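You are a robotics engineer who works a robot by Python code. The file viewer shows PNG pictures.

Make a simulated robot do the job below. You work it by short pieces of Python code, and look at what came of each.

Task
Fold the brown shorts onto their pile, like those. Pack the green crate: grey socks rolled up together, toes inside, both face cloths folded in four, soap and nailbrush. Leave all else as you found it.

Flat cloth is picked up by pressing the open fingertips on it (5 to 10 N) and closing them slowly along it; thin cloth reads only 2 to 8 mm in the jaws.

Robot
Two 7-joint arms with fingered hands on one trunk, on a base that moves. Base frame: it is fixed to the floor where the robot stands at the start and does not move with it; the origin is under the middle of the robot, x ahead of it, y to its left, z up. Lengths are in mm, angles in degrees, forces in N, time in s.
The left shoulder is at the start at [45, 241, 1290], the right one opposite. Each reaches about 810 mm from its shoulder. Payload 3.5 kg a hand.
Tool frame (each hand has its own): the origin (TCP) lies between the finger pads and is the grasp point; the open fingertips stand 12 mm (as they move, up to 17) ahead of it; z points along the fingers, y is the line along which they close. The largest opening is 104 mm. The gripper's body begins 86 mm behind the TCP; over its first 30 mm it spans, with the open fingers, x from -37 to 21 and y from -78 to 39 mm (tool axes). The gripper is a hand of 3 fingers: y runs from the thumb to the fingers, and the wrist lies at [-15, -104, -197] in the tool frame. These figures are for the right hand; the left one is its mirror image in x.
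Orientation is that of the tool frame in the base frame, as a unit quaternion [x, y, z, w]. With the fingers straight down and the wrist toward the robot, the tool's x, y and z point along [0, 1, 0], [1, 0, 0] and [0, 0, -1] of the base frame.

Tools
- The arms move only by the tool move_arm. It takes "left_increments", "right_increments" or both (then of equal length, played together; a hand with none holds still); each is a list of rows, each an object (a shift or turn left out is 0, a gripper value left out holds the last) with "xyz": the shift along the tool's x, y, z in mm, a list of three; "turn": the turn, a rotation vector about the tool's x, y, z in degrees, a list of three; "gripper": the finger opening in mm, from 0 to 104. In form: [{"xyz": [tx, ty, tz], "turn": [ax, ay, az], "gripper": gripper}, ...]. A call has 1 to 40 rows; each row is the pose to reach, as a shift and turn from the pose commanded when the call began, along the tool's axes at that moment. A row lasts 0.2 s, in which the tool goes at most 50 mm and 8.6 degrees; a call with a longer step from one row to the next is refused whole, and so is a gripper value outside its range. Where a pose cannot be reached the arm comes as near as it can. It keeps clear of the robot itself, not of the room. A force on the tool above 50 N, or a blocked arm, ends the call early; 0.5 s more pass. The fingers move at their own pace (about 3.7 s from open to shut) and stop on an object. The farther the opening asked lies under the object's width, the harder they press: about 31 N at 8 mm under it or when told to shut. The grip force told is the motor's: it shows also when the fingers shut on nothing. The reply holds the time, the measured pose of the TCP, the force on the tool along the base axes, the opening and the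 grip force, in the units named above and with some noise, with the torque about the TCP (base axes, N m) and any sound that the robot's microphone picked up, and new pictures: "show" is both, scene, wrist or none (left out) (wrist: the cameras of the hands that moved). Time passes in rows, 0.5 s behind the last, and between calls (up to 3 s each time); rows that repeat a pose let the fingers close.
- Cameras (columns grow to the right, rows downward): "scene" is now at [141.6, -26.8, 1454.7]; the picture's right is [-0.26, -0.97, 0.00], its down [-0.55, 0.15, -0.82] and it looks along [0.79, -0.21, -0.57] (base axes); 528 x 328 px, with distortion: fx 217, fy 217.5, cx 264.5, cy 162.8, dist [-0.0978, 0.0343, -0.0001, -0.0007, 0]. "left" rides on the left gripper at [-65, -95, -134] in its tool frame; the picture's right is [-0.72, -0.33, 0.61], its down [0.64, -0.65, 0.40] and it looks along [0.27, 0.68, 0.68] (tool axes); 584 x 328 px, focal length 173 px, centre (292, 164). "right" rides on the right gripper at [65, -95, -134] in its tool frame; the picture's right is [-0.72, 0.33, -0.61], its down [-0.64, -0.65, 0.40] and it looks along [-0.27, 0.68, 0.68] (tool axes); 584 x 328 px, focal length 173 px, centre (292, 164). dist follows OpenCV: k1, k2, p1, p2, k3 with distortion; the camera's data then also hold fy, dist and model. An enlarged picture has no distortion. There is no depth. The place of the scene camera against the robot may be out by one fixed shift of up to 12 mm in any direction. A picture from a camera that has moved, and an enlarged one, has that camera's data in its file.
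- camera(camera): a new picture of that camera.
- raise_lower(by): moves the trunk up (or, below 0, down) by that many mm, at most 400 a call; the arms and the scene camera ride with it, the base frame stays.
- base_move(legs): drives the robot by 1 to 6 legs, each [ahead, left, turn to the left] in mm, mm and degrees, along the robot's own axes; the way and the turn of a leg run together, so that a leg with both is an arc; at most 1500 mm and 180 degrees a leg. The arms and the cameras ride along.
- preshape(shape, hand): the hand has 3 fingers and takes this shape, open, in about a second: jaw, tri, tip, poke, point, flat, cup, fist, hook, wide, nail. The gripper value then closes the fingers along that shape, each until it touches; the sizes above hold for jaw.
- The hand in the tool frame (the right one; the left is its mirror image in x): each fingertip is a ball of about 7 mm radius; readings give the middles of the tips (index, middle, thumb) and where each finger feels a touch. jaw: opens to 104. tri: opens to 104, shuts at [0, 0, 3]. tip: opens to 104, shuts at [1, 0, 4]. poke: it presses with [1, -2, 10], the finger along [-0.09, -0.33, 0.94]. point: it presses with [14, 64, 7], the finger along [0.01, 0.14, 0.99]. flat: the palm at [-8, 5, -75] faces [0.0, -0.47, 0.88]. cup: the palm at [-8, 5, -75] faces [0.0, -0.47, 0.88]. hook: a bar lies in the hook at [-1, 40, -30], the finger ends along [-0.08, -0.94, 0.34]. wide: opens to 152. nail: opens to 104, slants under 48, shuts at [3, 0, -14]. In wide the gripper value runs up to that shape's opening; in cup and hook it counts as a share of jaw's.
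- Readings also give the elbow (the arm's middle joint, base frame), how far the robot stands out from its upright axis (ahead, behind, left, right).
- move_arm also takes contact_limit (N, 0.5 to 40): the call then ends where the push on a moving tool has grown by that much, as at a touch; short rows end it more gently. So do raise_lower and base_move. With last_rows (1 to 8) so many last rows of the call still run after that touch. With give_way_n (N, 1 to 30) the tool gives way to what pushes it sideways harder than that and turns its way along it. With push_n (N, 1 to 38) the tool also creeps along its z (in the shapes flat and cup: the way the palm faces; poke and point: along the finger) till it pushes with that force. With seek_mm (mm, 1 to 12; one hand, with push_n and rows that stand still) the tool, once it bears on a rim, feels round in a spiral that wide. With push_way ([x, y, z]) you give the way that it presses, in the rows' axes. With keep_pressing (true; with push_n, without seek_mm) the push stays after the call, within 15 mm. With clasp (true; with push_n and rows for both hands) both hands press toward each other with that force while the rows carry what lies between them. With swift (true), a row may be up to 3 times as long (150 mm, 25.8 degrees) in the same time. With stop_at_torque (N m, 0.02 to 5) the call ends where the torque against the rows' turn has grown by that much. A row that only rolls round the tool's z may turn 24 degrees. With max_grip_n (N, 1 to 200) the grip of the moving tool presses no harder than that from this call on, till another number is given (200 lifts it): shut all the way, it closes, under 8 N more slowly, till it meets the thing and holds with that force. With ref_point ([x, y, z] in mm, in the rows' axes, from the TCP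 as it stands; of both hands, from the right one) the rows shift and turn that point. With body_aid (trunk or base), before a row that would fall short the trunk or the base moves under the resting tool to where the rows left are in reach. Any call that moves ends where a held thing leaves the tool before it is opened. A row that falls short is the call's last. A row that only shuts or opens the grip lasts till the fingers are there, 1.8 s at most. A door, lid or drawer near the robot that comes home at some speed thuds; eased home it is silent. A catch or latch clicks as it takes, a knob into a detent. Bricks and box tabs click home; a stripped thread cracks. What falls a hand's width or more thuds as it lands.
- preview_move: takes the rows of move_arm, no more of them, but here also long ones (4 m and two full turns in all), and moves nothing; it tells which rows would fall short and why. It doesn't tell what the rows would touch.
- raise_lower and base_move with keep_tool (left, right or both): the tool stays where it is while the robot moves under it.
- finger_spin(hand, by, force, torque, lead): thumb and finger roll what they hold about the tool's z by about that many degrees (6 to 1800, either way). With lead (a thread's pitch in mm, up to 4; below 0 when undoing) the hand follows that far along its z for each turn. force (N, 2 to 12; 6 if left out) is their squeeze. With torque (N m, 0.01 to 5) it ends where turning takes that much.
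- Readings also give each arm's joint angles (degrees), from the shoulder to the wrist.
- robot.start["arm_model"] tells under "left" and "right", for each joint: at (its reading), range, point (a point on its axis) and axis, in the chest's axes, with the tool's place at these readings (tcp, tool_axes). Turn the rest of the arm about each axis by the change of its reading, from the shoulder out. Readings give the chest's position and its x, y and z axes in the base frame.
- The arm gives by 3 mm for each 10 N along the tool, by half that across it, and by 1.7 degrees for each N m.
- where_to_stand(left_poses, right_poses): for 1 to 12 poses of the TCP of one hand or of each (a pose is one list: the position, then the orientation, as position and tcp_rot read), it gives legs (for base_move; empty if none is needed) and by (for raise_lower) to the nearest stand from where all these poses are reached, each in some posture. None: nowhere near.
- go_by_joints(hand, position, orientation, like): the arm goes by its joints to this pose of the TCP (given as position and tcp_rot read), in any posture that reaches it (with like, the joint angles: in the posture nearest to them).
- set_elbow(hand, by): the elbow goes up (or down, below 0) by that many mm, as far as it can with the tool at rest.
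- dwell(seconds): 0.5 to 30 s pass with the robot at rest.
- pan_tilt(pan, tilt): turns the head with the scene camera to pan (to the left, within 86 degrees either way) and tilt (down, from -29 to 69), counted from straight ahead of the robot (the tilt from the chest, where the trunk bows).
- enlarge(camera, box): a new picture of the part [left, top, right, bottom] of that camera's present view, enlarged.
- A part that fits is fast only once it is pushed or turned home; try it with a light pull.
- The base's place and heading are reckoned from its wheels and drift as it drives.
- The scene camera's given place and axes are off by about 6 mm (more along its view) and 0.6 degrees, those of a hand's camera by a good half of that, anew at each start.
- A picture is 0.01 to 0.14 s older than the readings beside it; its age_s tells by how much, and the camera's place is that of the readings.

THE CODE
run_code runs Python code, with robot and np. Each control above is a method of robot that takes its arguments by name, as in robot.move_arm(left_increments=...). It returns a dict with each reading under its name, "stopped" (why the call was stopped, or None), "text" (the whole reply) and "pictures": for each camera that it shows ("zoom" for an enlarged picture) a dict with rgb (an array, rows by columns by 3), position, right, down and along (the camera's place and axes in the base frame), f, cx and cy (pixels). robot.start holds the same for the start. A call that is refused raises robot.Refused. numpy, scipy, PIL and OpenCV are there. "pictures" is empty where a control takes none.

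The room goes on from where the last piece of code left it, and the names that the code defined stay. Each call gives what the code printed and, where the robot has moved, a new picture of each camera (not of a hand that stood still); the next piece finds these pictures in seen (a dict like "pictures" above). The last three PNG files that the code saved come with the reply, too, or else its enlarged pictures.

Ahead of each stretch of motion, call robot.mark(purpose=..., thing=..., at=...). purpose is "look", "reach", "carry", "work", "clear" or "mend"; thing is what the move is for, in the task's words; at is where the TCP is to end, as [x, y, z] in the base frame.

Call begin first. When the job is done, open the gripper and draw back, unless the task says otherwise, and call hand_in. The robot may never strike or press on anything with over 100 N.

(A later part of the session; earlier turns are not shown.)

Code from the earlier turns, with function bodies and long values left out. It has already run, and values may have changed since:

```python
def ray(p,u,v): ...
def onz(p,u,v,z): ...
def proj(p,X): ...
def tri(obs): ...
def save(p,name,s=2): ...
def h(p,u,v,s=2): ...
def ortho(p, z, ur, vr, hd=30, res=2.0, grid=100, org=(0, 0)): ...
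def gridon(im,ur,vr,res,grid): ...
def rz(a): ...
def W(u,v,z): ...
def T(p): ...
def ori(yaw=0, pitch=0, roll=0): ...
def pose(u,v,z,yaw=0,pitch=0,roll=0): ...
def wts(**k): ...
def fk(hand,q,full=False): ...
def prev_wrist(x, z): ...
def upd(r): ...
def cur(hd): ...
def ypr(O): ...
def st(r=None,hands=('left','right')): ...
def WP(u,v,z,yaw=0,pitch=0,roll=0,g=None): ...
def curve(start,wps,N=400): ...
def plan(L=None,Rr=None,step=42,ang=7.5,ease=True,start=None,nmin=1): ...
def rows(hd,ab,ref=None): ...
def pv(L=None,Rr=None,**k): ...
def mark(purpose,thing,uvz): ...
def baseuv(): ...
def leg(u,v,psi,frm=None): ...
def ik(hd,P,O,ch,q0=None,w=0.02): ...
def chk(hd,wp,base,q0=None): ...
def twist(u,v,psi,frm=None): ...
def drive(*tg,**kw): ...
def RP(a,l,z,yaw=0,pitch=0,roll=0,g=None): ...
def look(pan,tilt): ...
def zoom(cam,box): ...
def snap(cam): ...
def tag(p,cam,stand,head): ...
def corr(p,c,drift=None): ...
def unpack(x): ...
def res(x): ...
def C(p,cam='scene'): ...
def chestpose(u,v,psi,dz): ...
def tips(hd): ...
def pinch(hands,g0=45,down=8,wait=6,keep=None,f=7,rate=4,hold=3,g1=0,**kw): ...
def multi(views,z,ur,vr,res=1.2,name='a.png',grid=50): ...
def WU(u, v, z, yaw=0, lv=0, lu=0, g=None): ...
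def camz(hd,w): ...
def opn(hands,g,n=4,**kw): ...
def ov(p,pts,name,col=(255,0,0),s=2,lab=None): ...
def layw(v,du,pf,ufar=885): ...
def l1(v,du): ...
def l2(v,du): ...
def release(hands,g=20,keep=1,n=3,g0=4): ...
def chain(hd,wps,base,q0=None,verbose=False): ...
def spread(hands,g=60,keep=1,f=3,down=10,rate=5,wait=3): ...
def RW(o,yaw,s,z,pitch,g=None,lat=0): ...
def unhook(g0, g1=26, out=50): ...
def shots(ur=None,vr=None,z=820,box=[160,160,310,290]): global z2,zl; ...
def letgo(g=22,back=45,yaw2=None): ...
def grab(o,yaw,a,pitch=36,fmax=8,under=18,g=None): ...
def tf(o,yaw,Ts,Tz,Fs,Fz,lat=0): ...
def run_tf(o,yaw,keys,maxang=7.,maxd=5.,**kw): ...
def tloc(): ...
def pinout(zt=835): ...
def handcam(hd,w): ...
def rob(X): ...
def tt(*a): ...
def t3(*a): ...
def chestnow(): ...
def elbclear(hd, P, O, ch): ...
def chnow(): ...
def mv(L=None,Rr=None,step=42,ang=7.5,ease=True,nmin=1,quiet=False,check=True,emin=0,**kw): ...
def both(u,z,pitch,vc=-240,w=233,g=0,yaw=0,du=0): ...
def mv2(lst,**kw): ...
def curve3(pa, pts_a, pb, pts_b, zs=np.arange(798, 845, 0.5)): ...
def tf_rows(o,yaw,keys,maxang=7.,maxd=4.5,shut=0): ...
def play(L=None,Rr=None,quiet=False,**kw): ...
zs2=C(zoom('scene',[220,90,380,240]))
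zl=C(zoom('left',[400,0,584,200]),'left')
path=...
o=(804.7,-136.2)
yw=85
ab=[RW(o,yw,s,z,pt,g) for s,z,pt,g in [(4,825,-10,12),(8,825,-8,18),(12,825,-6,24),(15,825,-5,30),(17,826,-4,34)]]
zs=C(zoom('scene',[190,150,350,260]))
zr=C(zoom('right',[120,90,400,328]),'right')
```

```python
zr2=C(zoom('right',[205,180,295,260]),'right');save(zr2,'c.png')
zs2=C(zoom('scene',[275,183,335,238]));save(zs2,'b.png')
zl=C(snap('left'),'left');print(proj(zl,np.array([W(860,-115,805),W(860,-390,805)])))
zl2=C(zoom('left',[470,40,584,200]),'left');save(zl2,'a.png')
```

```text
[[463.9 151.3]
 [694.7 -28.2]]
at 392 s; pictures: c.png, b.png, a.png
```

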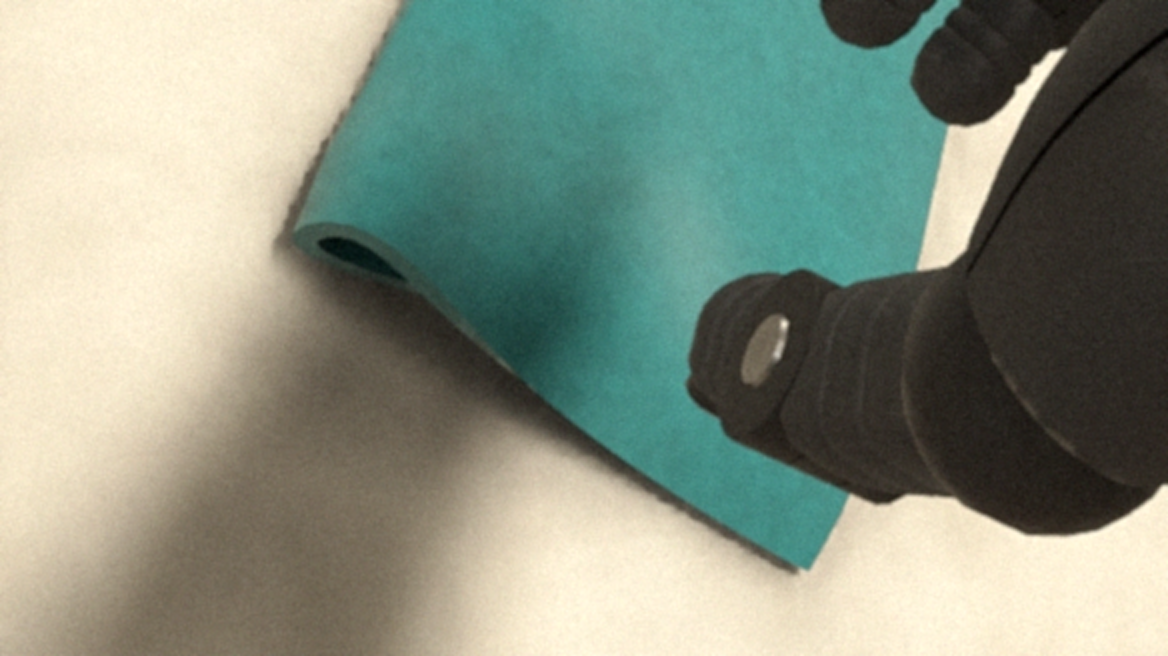

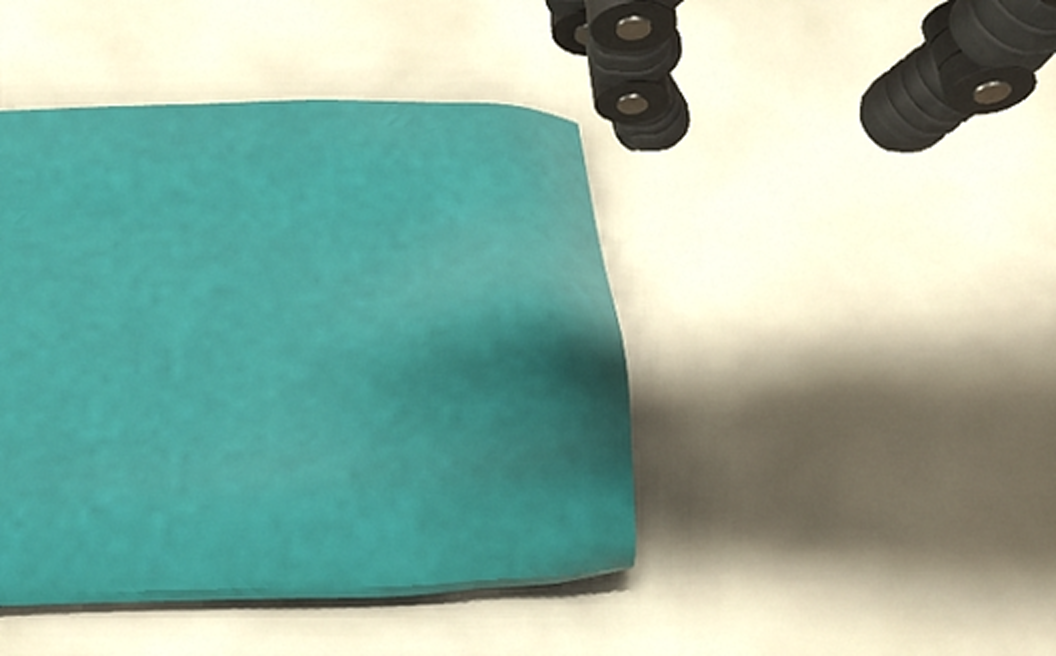

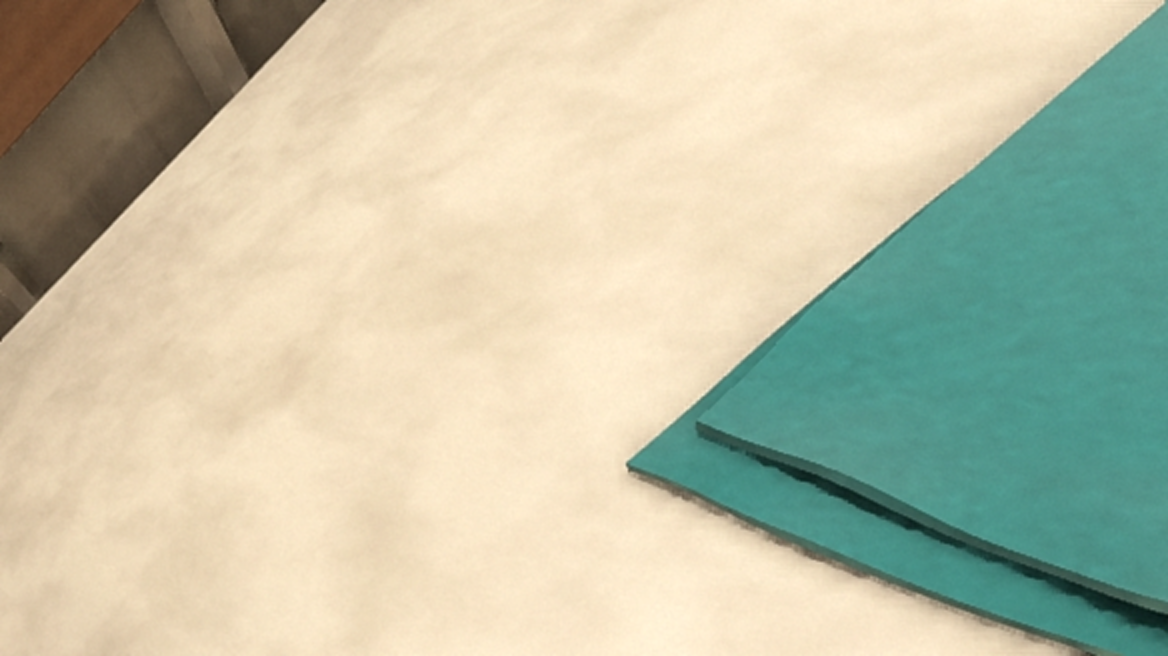

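```python
mark('reach','teal face cloth',(814,-150,815))
o=(812,-111);yw=-87.5
mv(L=[WP(835,-10,930,-45,8,0,46),RW(o,yw,14,860,8,46),RW(o,yw,20,826,8,46)],
   Rr=[WP(782,-450,935,86,4,0,50),WP(786,-500,915,88,6,0,60),WP(788,-510,905,88,8,0,60)])
print(tips('left'))
zl=C(zoom('left',[230,130,410,280]),'left');save(zl,'c.png')
zs=C(zoom('scene',[170,150,330,260]));save(zs,'b.png')
```

```text
L uvz [ 813.9 -131.1  826.2] ypr [-87.   8.   0.] F [-0.6 -0.2  0.2] gap 44.5 grip 0.0 q [81, 44, -97, 84, 124, -44, -70] elb [ 615.  159. 1106.]
R uvz [ 788.6 -509.8  904.6] ypr [88.  8. -0.] F [-0.5 -0.7  0.6] gap 58.5 grip 0.0 q [68, 60, -66, 94, 116, -66, -68] elb [ 544. -759. 1103.]
base uv [ 319.8 -269.6] psi 0.2 chest [ 369.4 -269.3 1182.7] t 394.7
  > left joints allow a turn about the tool's z of: [130.0, -20.0]
  > right joints allow a turn about the tool's z of: [200.0, -130.0]
[[ 809.8 -161.3  826.7]
 [ 826.  -161.1  825.8]
 [ 812.3 -100.6  818.6]]
at 395 s; pictures: scene, right, left, c.png, b.png
```

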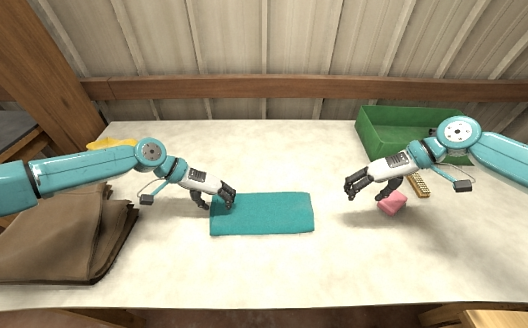

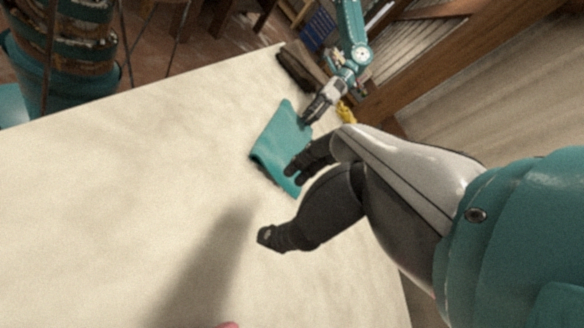

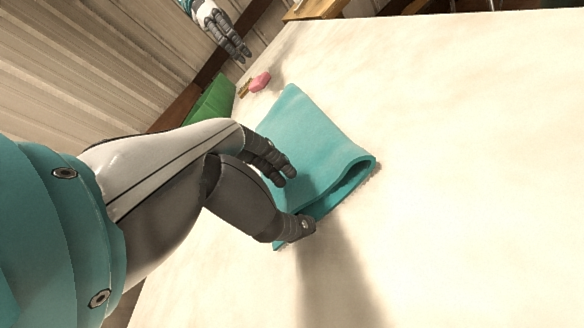

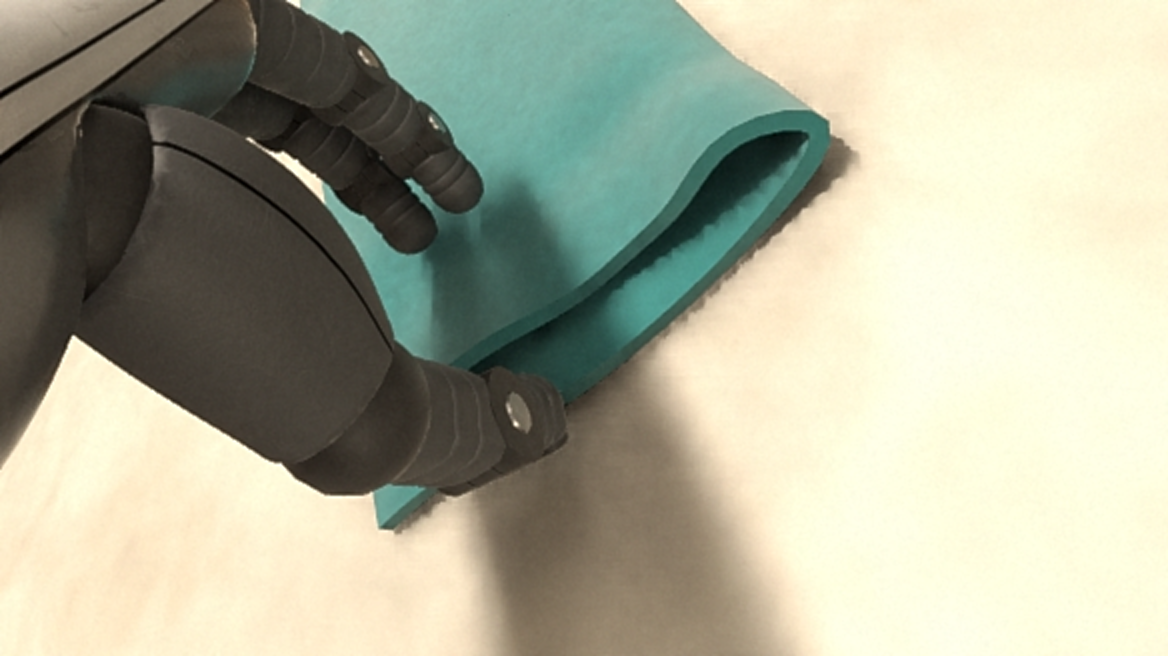

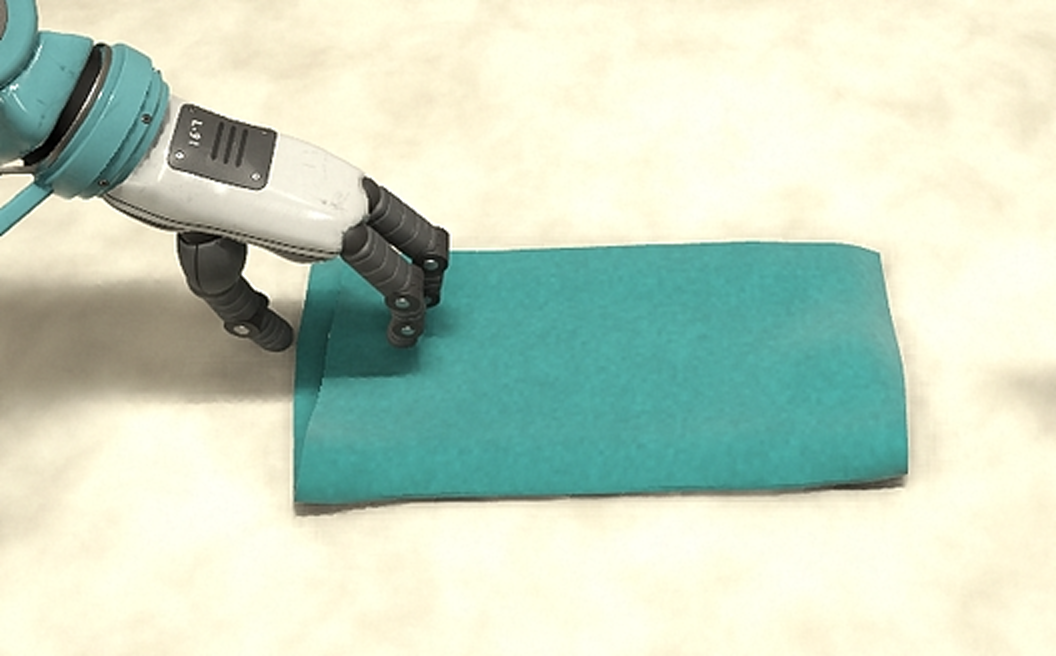

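```python
r=pinch(['left'],g0=46,down=11,wait=4,keep={'left':0.9},f=6,max_grip_n=20)
print(tips('left'))
zl=C(zoom('left',[230,130,410,280]),'left');save(zl,'c.png')
zs=C(zoom('scene',[190,170,270,245]));save(zs,'b.png')
```

```text
L uvz [ 815.4 -152.1  814.6] ypr [-87.   8.   0.] F [-0.7  1.8  6.6] gap 9.9 grip 20.5 q [80, 40, -96, 83, 122, -42, -68] elb [ 622.  145. 1096.]
base uv [ 319.8 -269.6] psi 0.2 chest [ 369.1 -269.3 1182.7] t 398.7
  > left joints allow a turn about the tool's z of: [120.0, -20.0]
[[ 811.3 -163.6  813.6]
 [ 826.5 -161.5  812.9]
 [ 814.3 -143.1  812.7]]
at 399 s; pictures: scene, left, c.png, b.png
```

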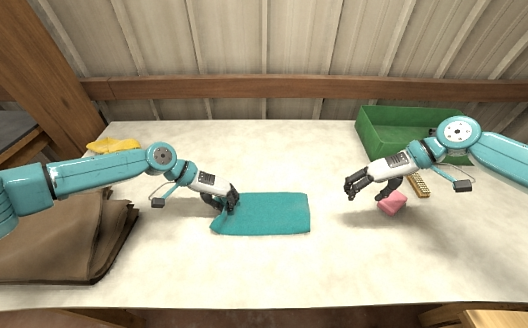

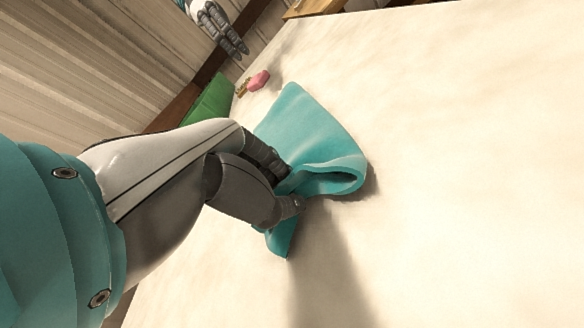

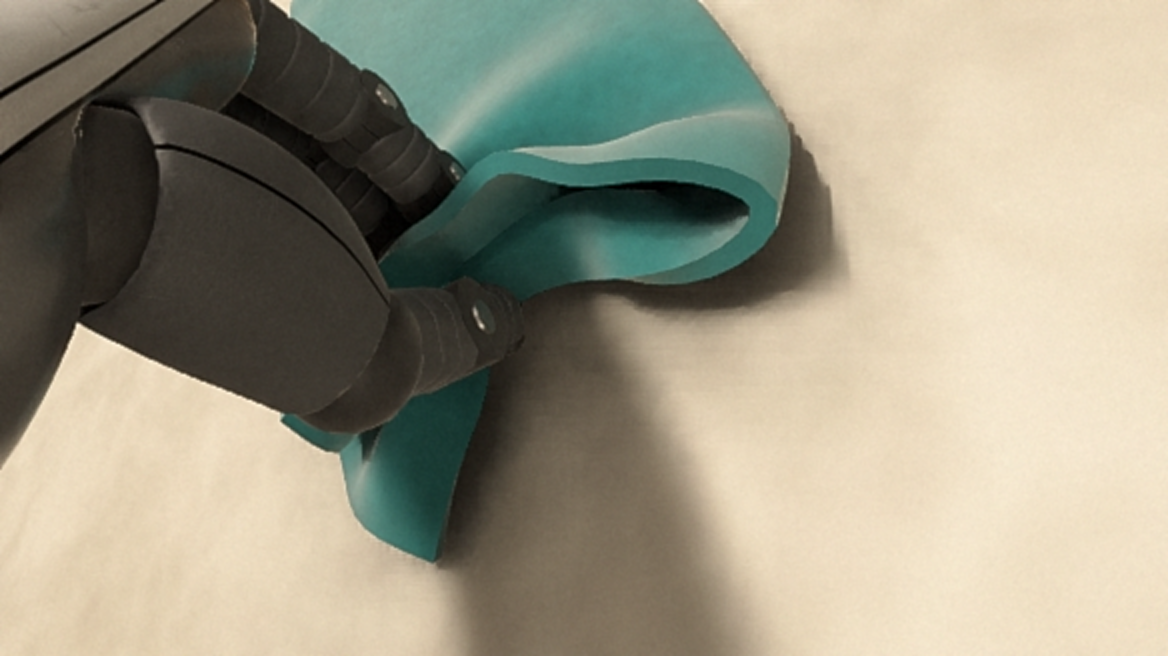

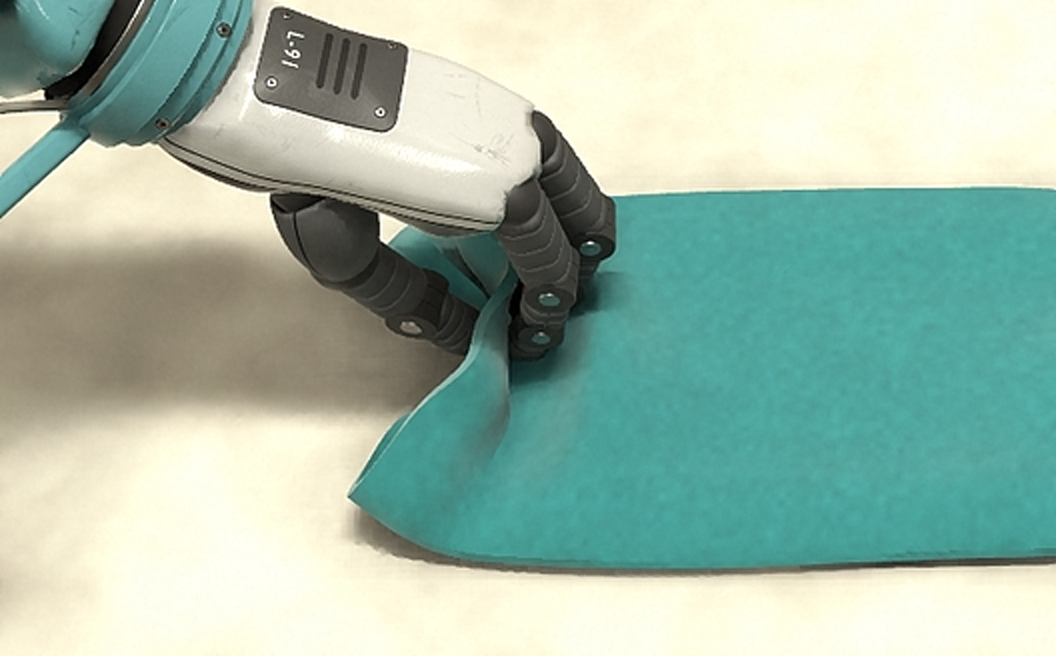

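```python
mark('work','teal face cloth',(823,-335,842))
o=(815.4,-152.1);yw=-87.5
mv(L=[RW(o,yw,8,855,8,0),RW(o,yw,45,897,6,0),RW(o,yw,100,905,2,0),RW(o,yw,150,878,-3,0),RW(o,yw,178,846,-6,0)],step=24)
zl=C(zoom('left',[230,100,480,328]),'left');save(zl,'c.png')
zs=C(zoom('scene',[235,170,335,245]));save(zs,'b.png')
zr=C(zoom('right',[220,110,330,215]),'right');save(zr,'a.png')
```

```text
L uvz [ 821.7 -329.5  843. ] ypr [-88.  -6.  -0.] F [-0.9 -0.1 -0.6] gap 6.5 grip 19.9 q [92, 6, -107, 68, 109, -44, -35] elb [ 689.  -23. 1138.]
base uv [ 319.8 -269.6] psi 0.2 chest [ 369.3 -269.3 1183.1] t 401.7
  > left joints allow a turn about the tool's z of: [30.0, -10.0]
at 402 s; pictures: scene, left, c.png, b.png, a.png
```

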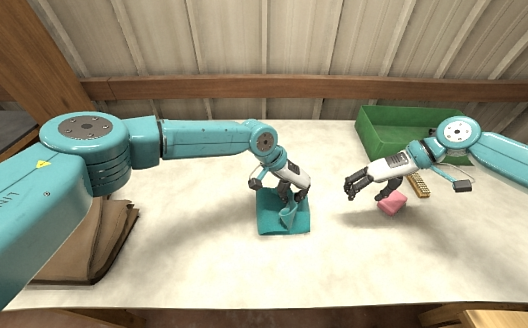

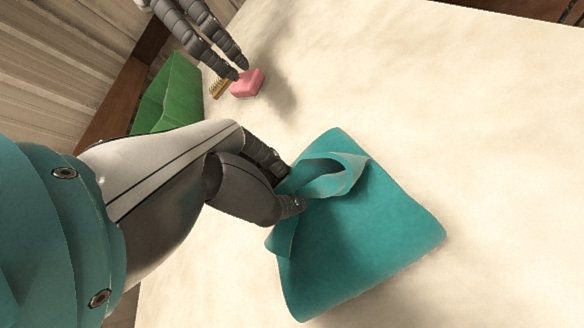

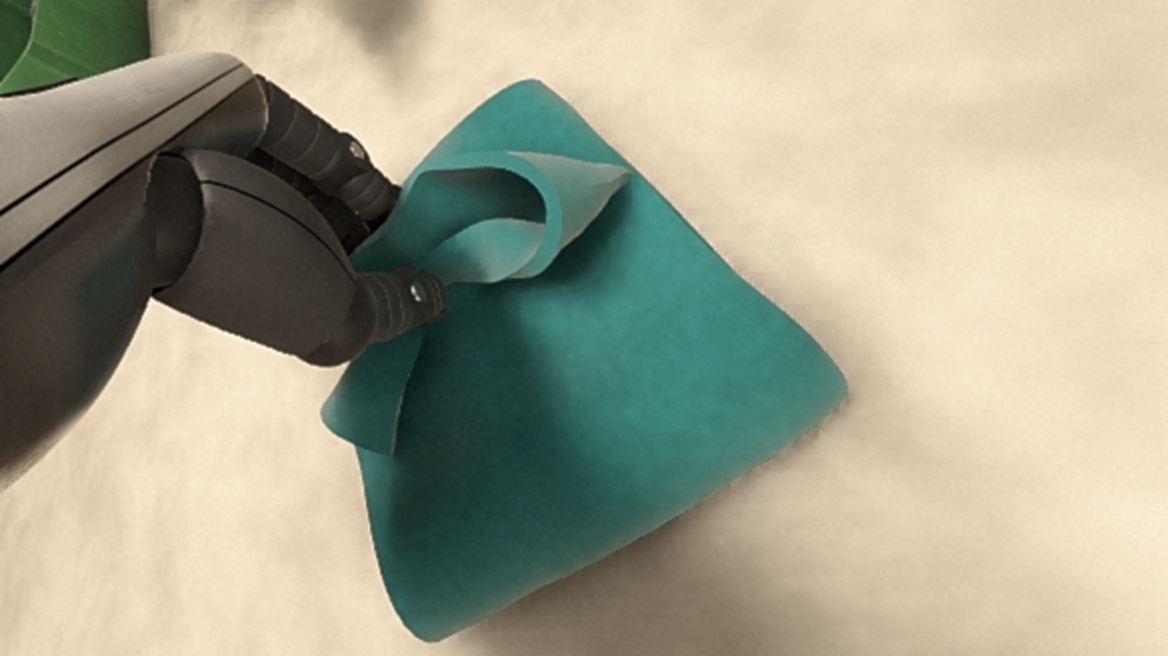

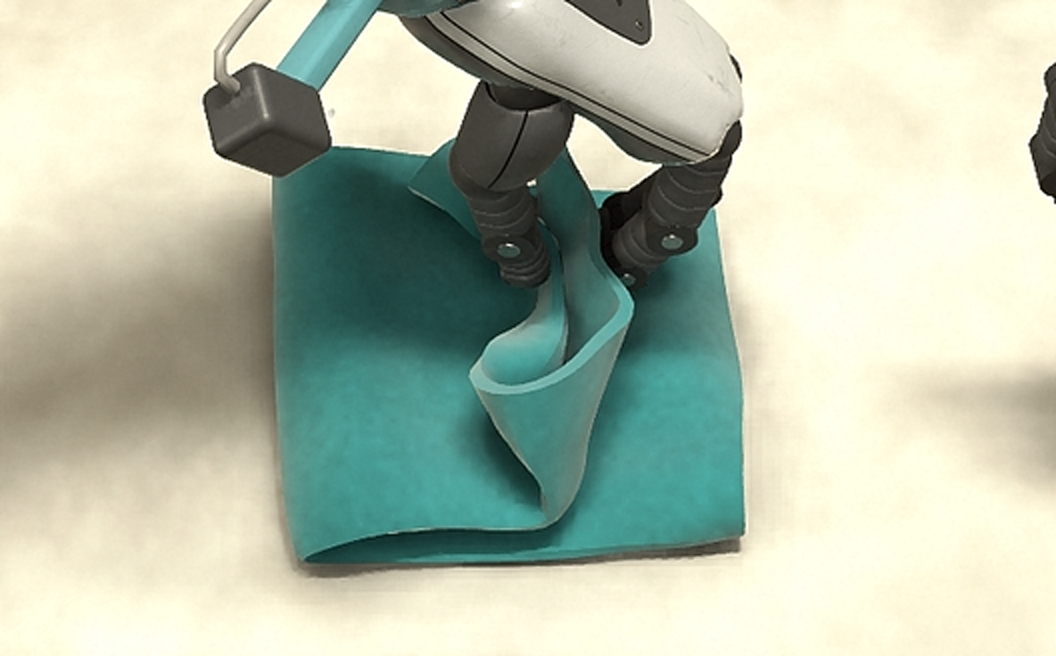

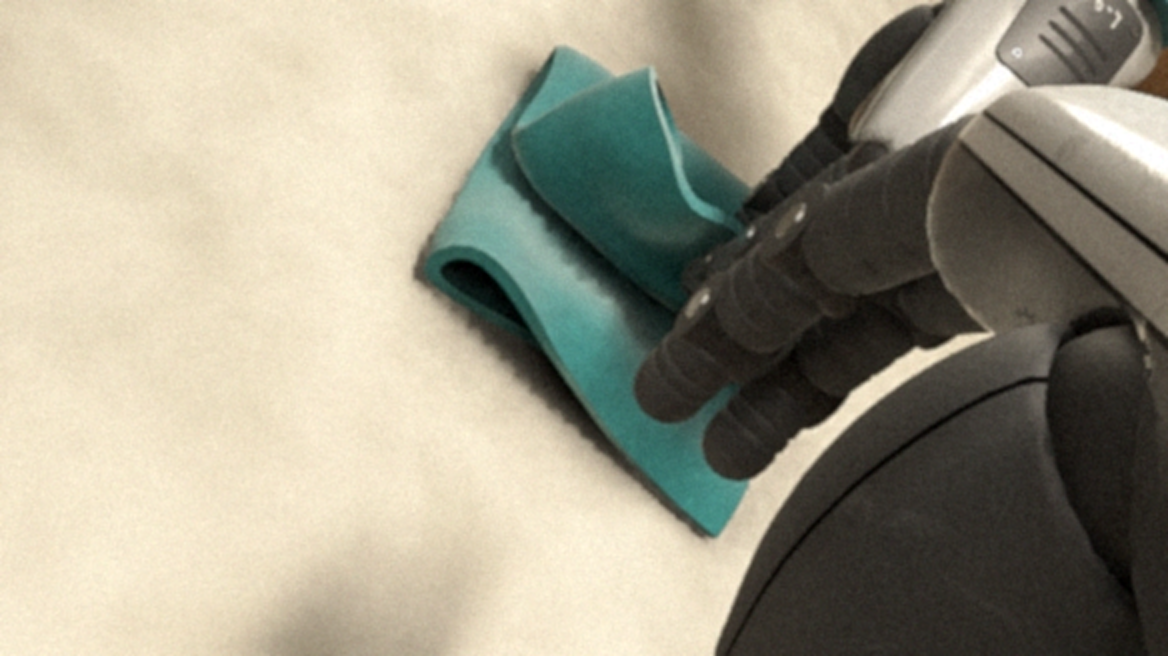

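```python
fold=t3(h(zs,303,558),h(zl,846,390),h(zr,558,47));bend=t3(h(zs,550,522),h(zl,632,172),h(zr,515,135));cor=t3(h(zs,478,380),h(zl,548,255),h(zr,652,68));end=t3(h(zs,744,535),h(zl,530,80),h(zr,428,265))
print(fold,bend,cor,end,sep='\n')
print(np.linalg.norm(fold[0]-bend[0]),np.linalg.norm(cor[0]-bend[0]),np.linalg.norm(fold[0]-end[0]))
print('far flap',t3(h(zs,408,189),h(zl,392,454)),'far fold',t3(h(zs,280,150),h(zl,430,641)),'far end',T(onz(*h(zr,715,533),803)))
```

```text
(array([ 737.2, -249.2,  809.6]), [4.3, 2.8, 2.4])
(array([ 742.5, -324.1,  819.1]), [2.6, 1.6, 1.5])
(array([ 767. , -300.8,  859.2]), [3.5, 8.3, 5.4])
(array([ 745.8, -386.1,  808.8]), [4.9, 4.7, 0.8])
75.68586393772621 52.45140608220148 137.17219105926685
far flap (array([ 857.6, -285.4,  829.6]), [2.8, 2.8]) far fold (array([ 827.1, -243.2,  885.2]), [0.1, 0.1]) far end [ 868.6 -391.   803. ]
at 402 s; pictures: none, as the robot has not moved
```

```python
mark('work','teal face cloth',(825,-365,832))
ab=[RW(o,yw,181,838,-6,0),RW(o,yw,183,832,-6,0)]+[RW(o,yw,183+(g-7)/2,832,-6+6*min(g/40,1),g) for g in (14,20,26,32,38,44,50,56,62,62)]
play(L=ab);print(tips('left'))
zl=C(zoom('left',[230,100,480,328]),'left');save(zl,'c.png')
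zs=C(zoom('scene',[235,170,335,245]));save(zs,'b.png')
zr=C(zoom('right',[220,110,330,215]),'right');save(zr,'a.png')
```

```text
L uvz [ 825.  -362.2  832.1] ypr [-88.  -0.  -0.] F [-1.2  0.7  0.2] gap 59.0 grip 0.0 q [88, 3, -105, 63, 111, -41, -40] elb [ 685.  -40. 1118.]
base uv [ 319.8 -269.6] psi 0.2 chest [ 369.7 -269.3 1182. ] t 404.8
  > left joints allow a turn about the tool's z of: [30.0, -10.0]
[[ 820.5 -399.3  827.9]
 [ 838.7 -398.6  827.8]
 [ 824.5 -325.   829.3]]
at 405 s; pictures: scene, left, c.png, b.png, a.png
```

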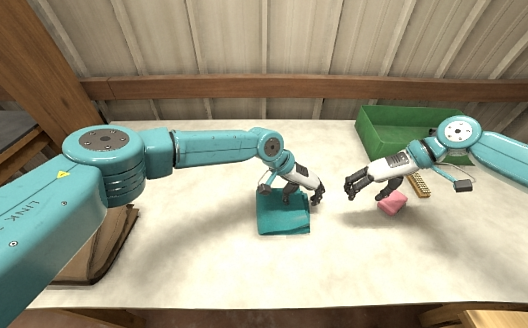

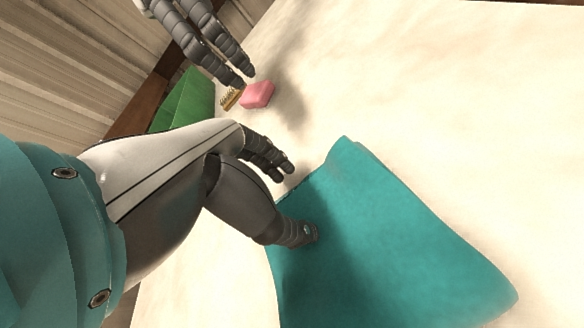

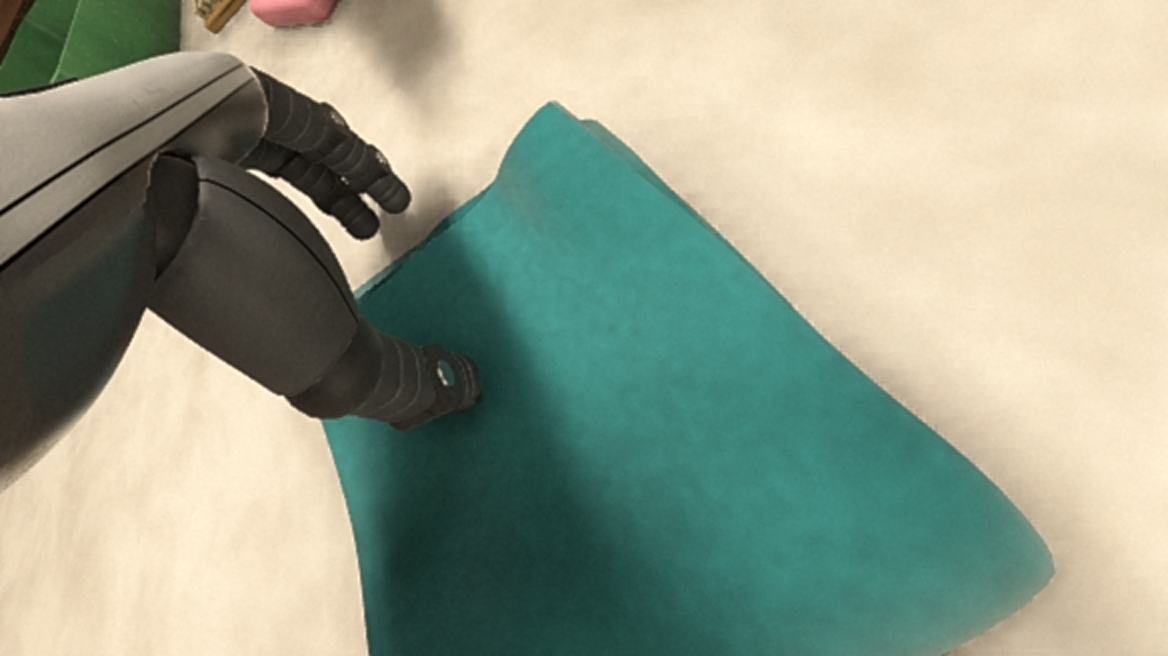

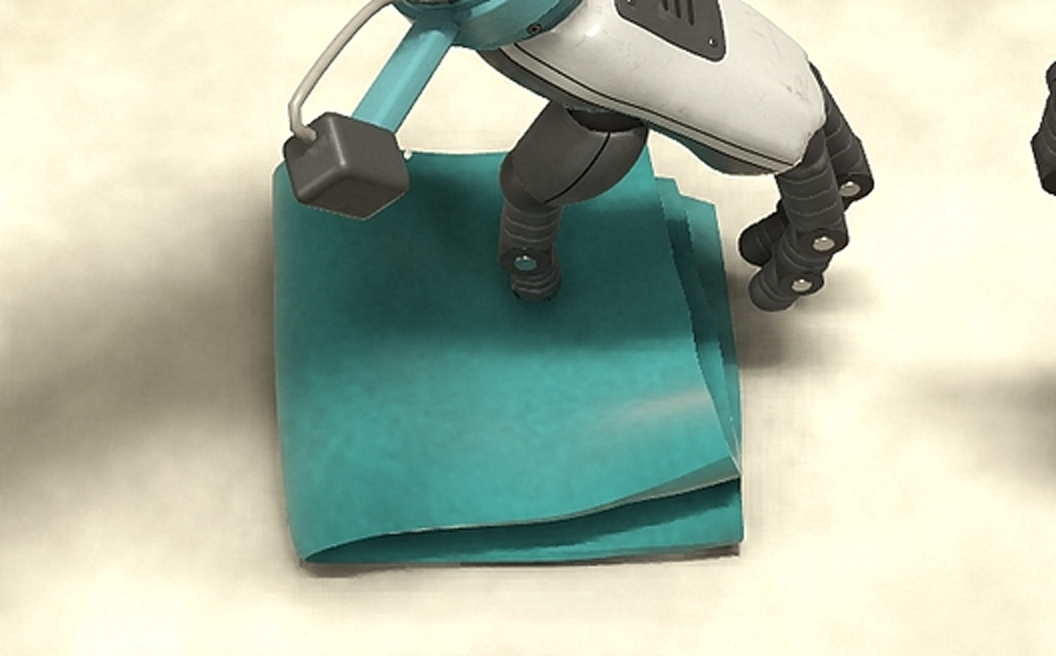

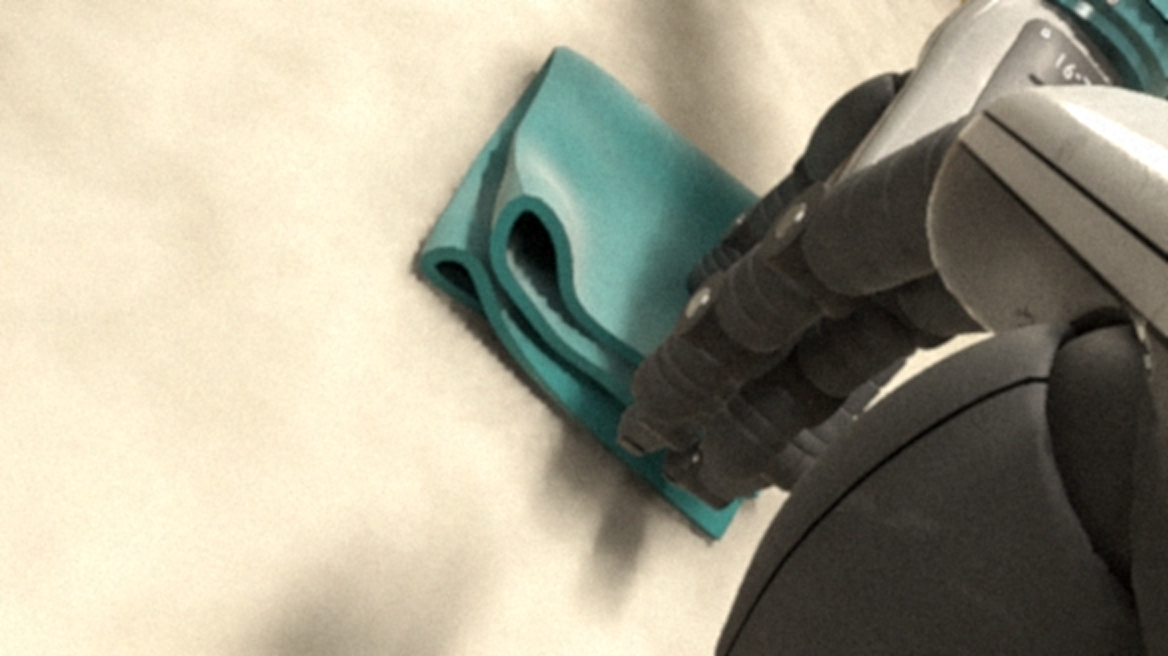

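```python
mark('clear','teal face cloth',(800,-140,930))
mv(L=[RW(o,yw,208,865,0,59),RW(o,yw,150,920,2,50),WP(810,-150,935,-70,5,0,40)])
zl=C(zoom('left',[200,60,450,260]),'left');save(zl,'c.png')
zs=C(zoom('scene',[235,170,335,245]));save(zs,'b.png')
multi([zs,zl],820,(700,920),(-430,-200),res=.42,grid=20)
```

```text
L uvz [ 808.5 -149.2  934.3] ypr [-70.   5.   0.] F [-0.5 -0.1 -0.4] gap 39.8 grip 0.2 q [104, 49, -108, 106, 105, -35, -22] elb [ 608.  180. 1191.]
base uv [ 319.8 -269.6] psi 0.2 chest [ 369.6 -269.4 1181.9] t 406.8
  > left joints allow a turn about the tool's z of: [160.0, -10.0]
at 407 s; pictures: scene, left, c.png, b.png, a.png
```

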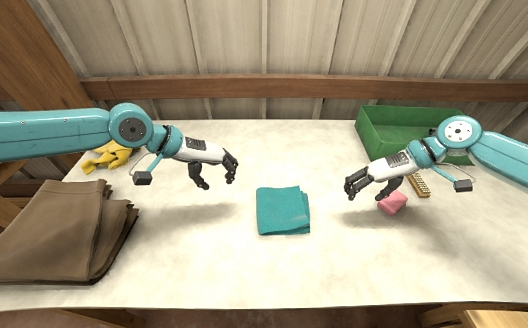

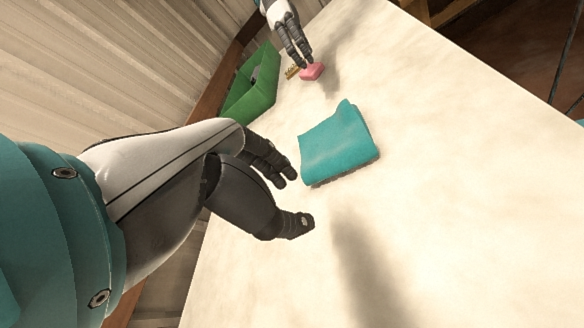

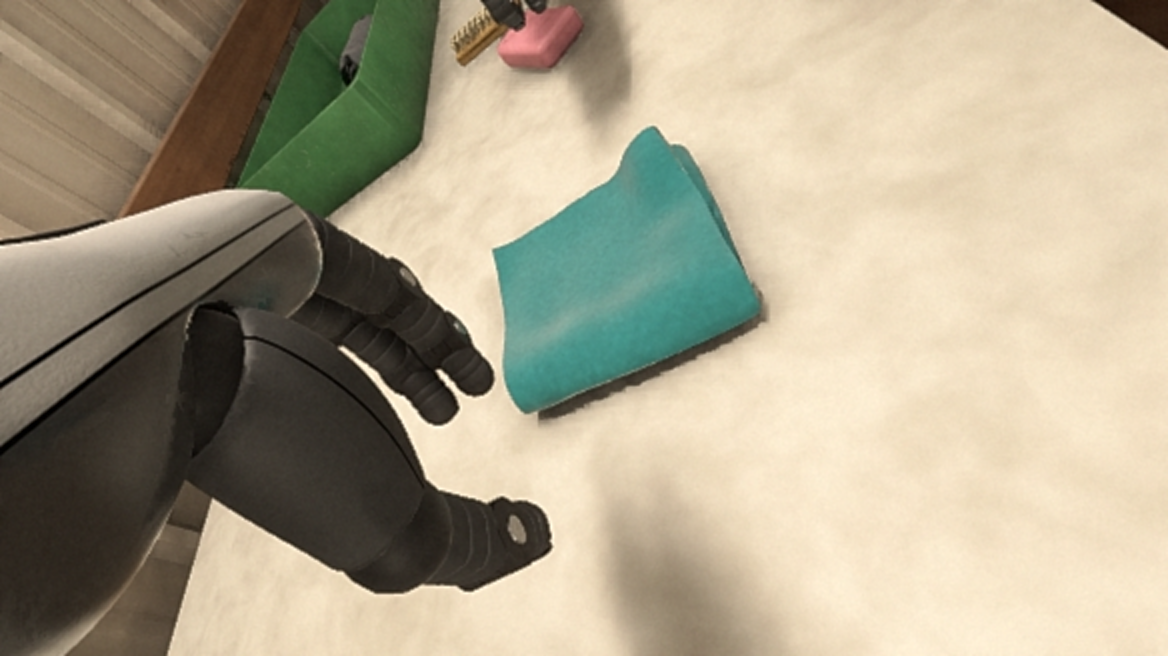

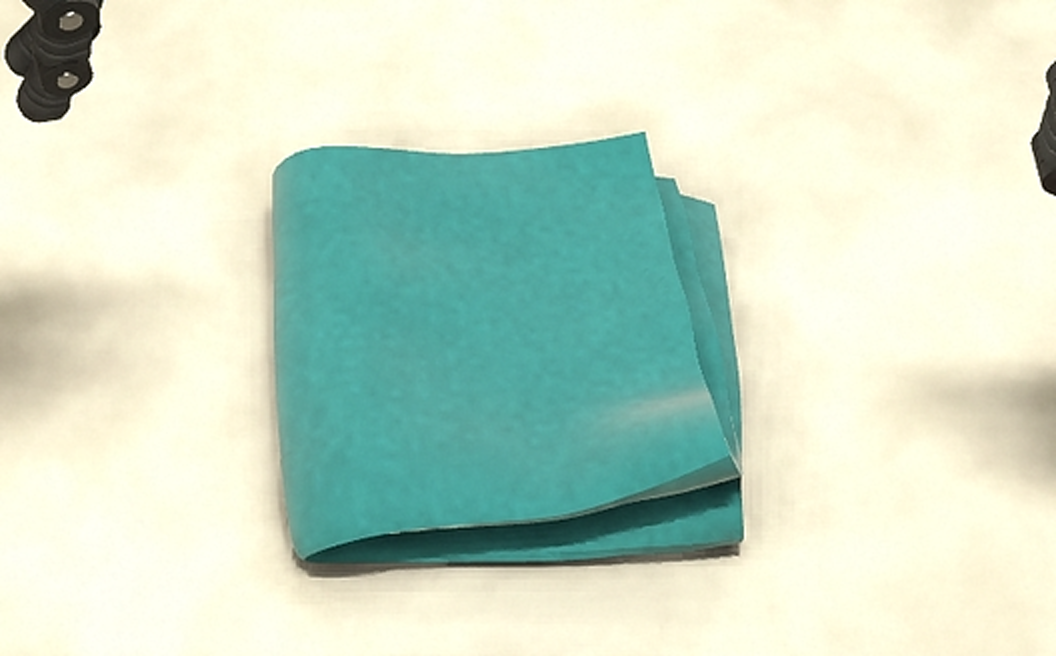

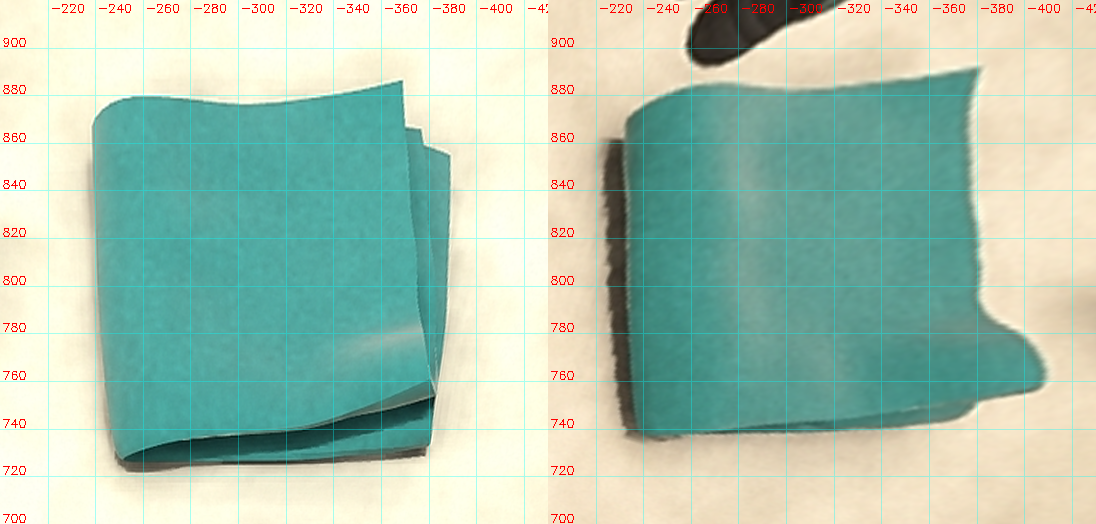

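```python
mark('reach','teal face cloth',(808,-345,818))
o=(809,-389);yw=91
k0=[-11,808,55,825]
mv(Rr=[tf(o,yw,-30,845,36,860),tf(o,yw,*k0)],step=32)
print(tips('right'))
zr=C(zoom('right',[190,130,370,280]),'right');save(zr,'c.png')
zs=C(zoom('scene',[235,170,335,245]));save(zs,'b.png')
```

```text
R uvz [ 808.7 -367.9  820.4] ypr [91. 14.  0.] F [-0.4 -2.8  3.7] gap 53.0 grip 0.0 q [63, 38, -71, 81, 112, -54, -70] elb [ 602. -675. 1040.]
base uv [ 319.8 -269.6] psi 0.2 chest [ 369.1 -269.5 1183. ] t 408.6
  > right_touch: [-, -, [4.2, -38.9, 12.1]]
  > right joints allow a turn about the tool's z of: [30.0, -120.0]
[[ 802.  -334.2  824.4]
 [ 818.8 -333.2  824.9]
 [ 809.  -400.8  809.1]]
at 409 s; pictures: scene, right, c.png, b.png
```

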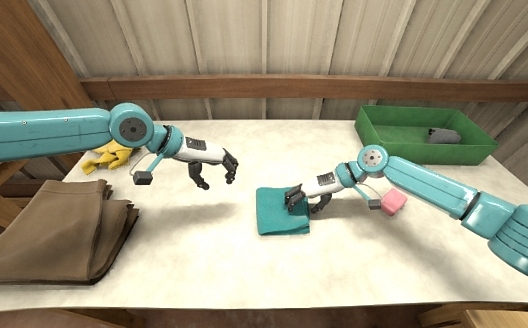

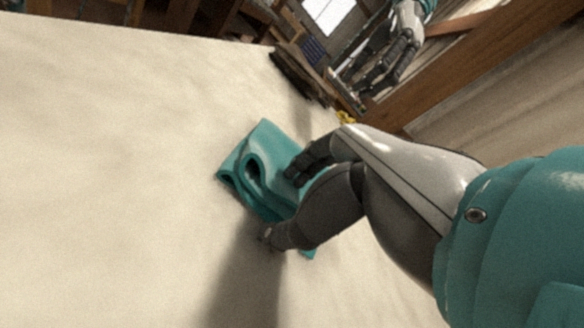

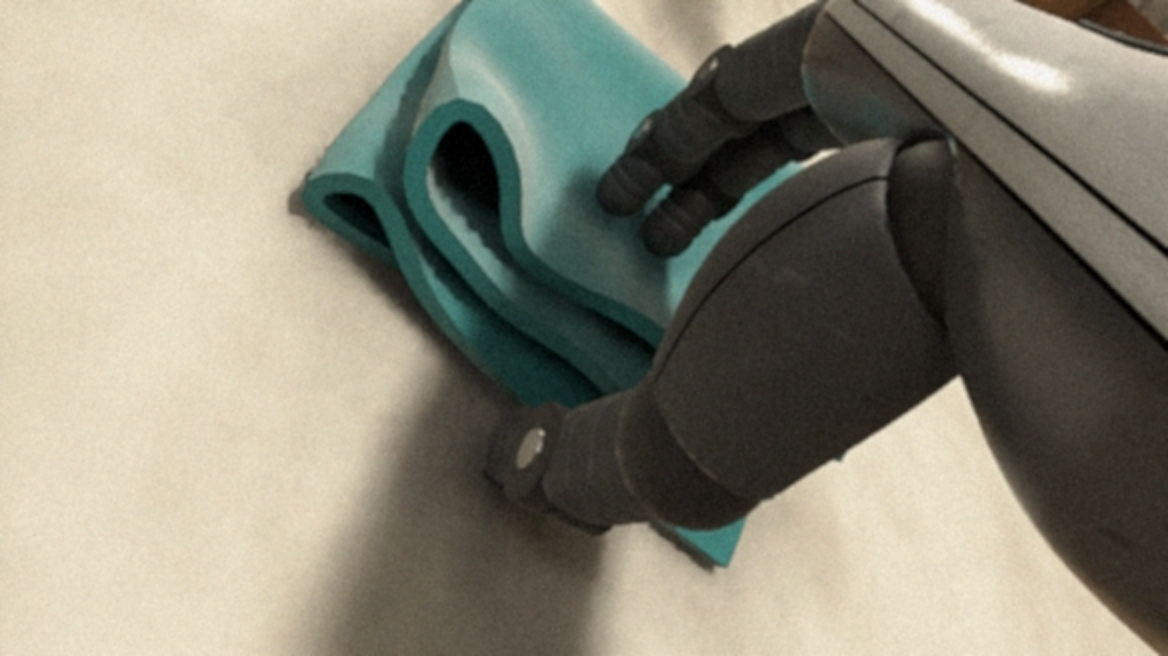

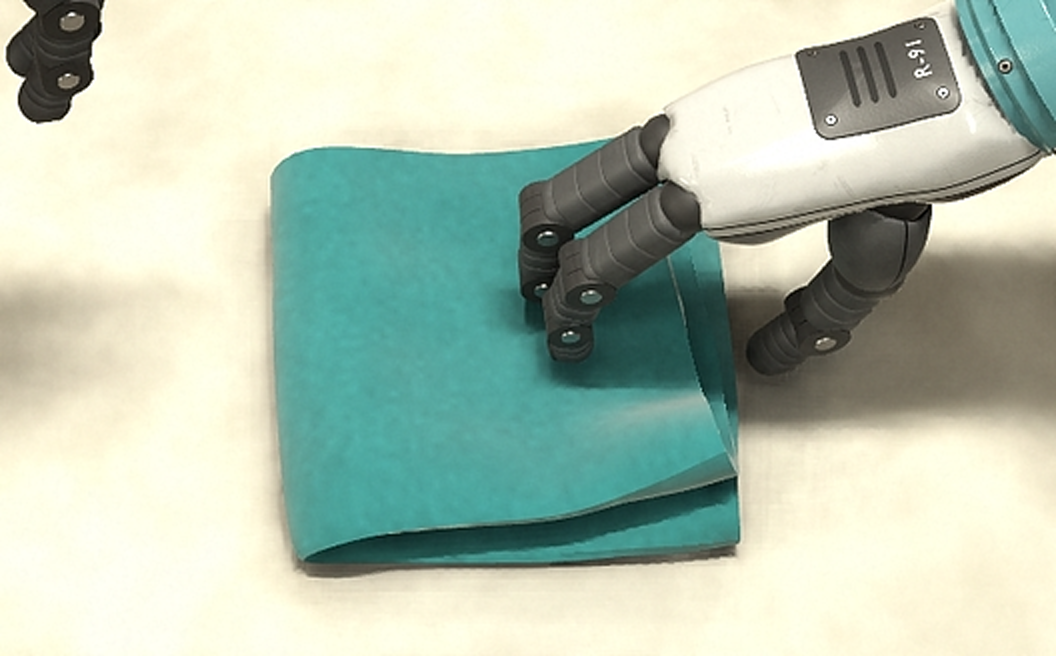

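```python
ab=tf_rows(o,yw,[k0,[-8,808.6,56,821.5],[15,808.6,57,821],[33,808.8,57,821]],shut=4)
play(Rr=ab,max_grip_n=20);print(tips('right'))
zr=C(zoom('right',[190,130,370,280]),'right');save(zr,'c.png')
zs=C(zoom('scene',[235,170,335,245]));save(zs,'b.png')
```

```text
R uvz [ 808.3 -345.6  818.4] ypr [91. 27.  0.] F [ 0.1 -4.2  3.8] gap 13.3 grip 19.8 q [55, 35, -63, 75, 122, -56, -84] elb [ 589. -661. 1010.]
base uv [ 319.8 -269.6] psi 0.2 chest [ 369.2 -269.4 1183. ] t 412.0
  > right joints allow a turn about the tool's z of: [30.0, -110.0]
[[ 801.  -333.3  821.5]
 [ 818.7 -332.4  821.5]
 [ 806.3 -352.8  813.4]]
at 412 s; pictures: scene, right, c.png, b.png
```

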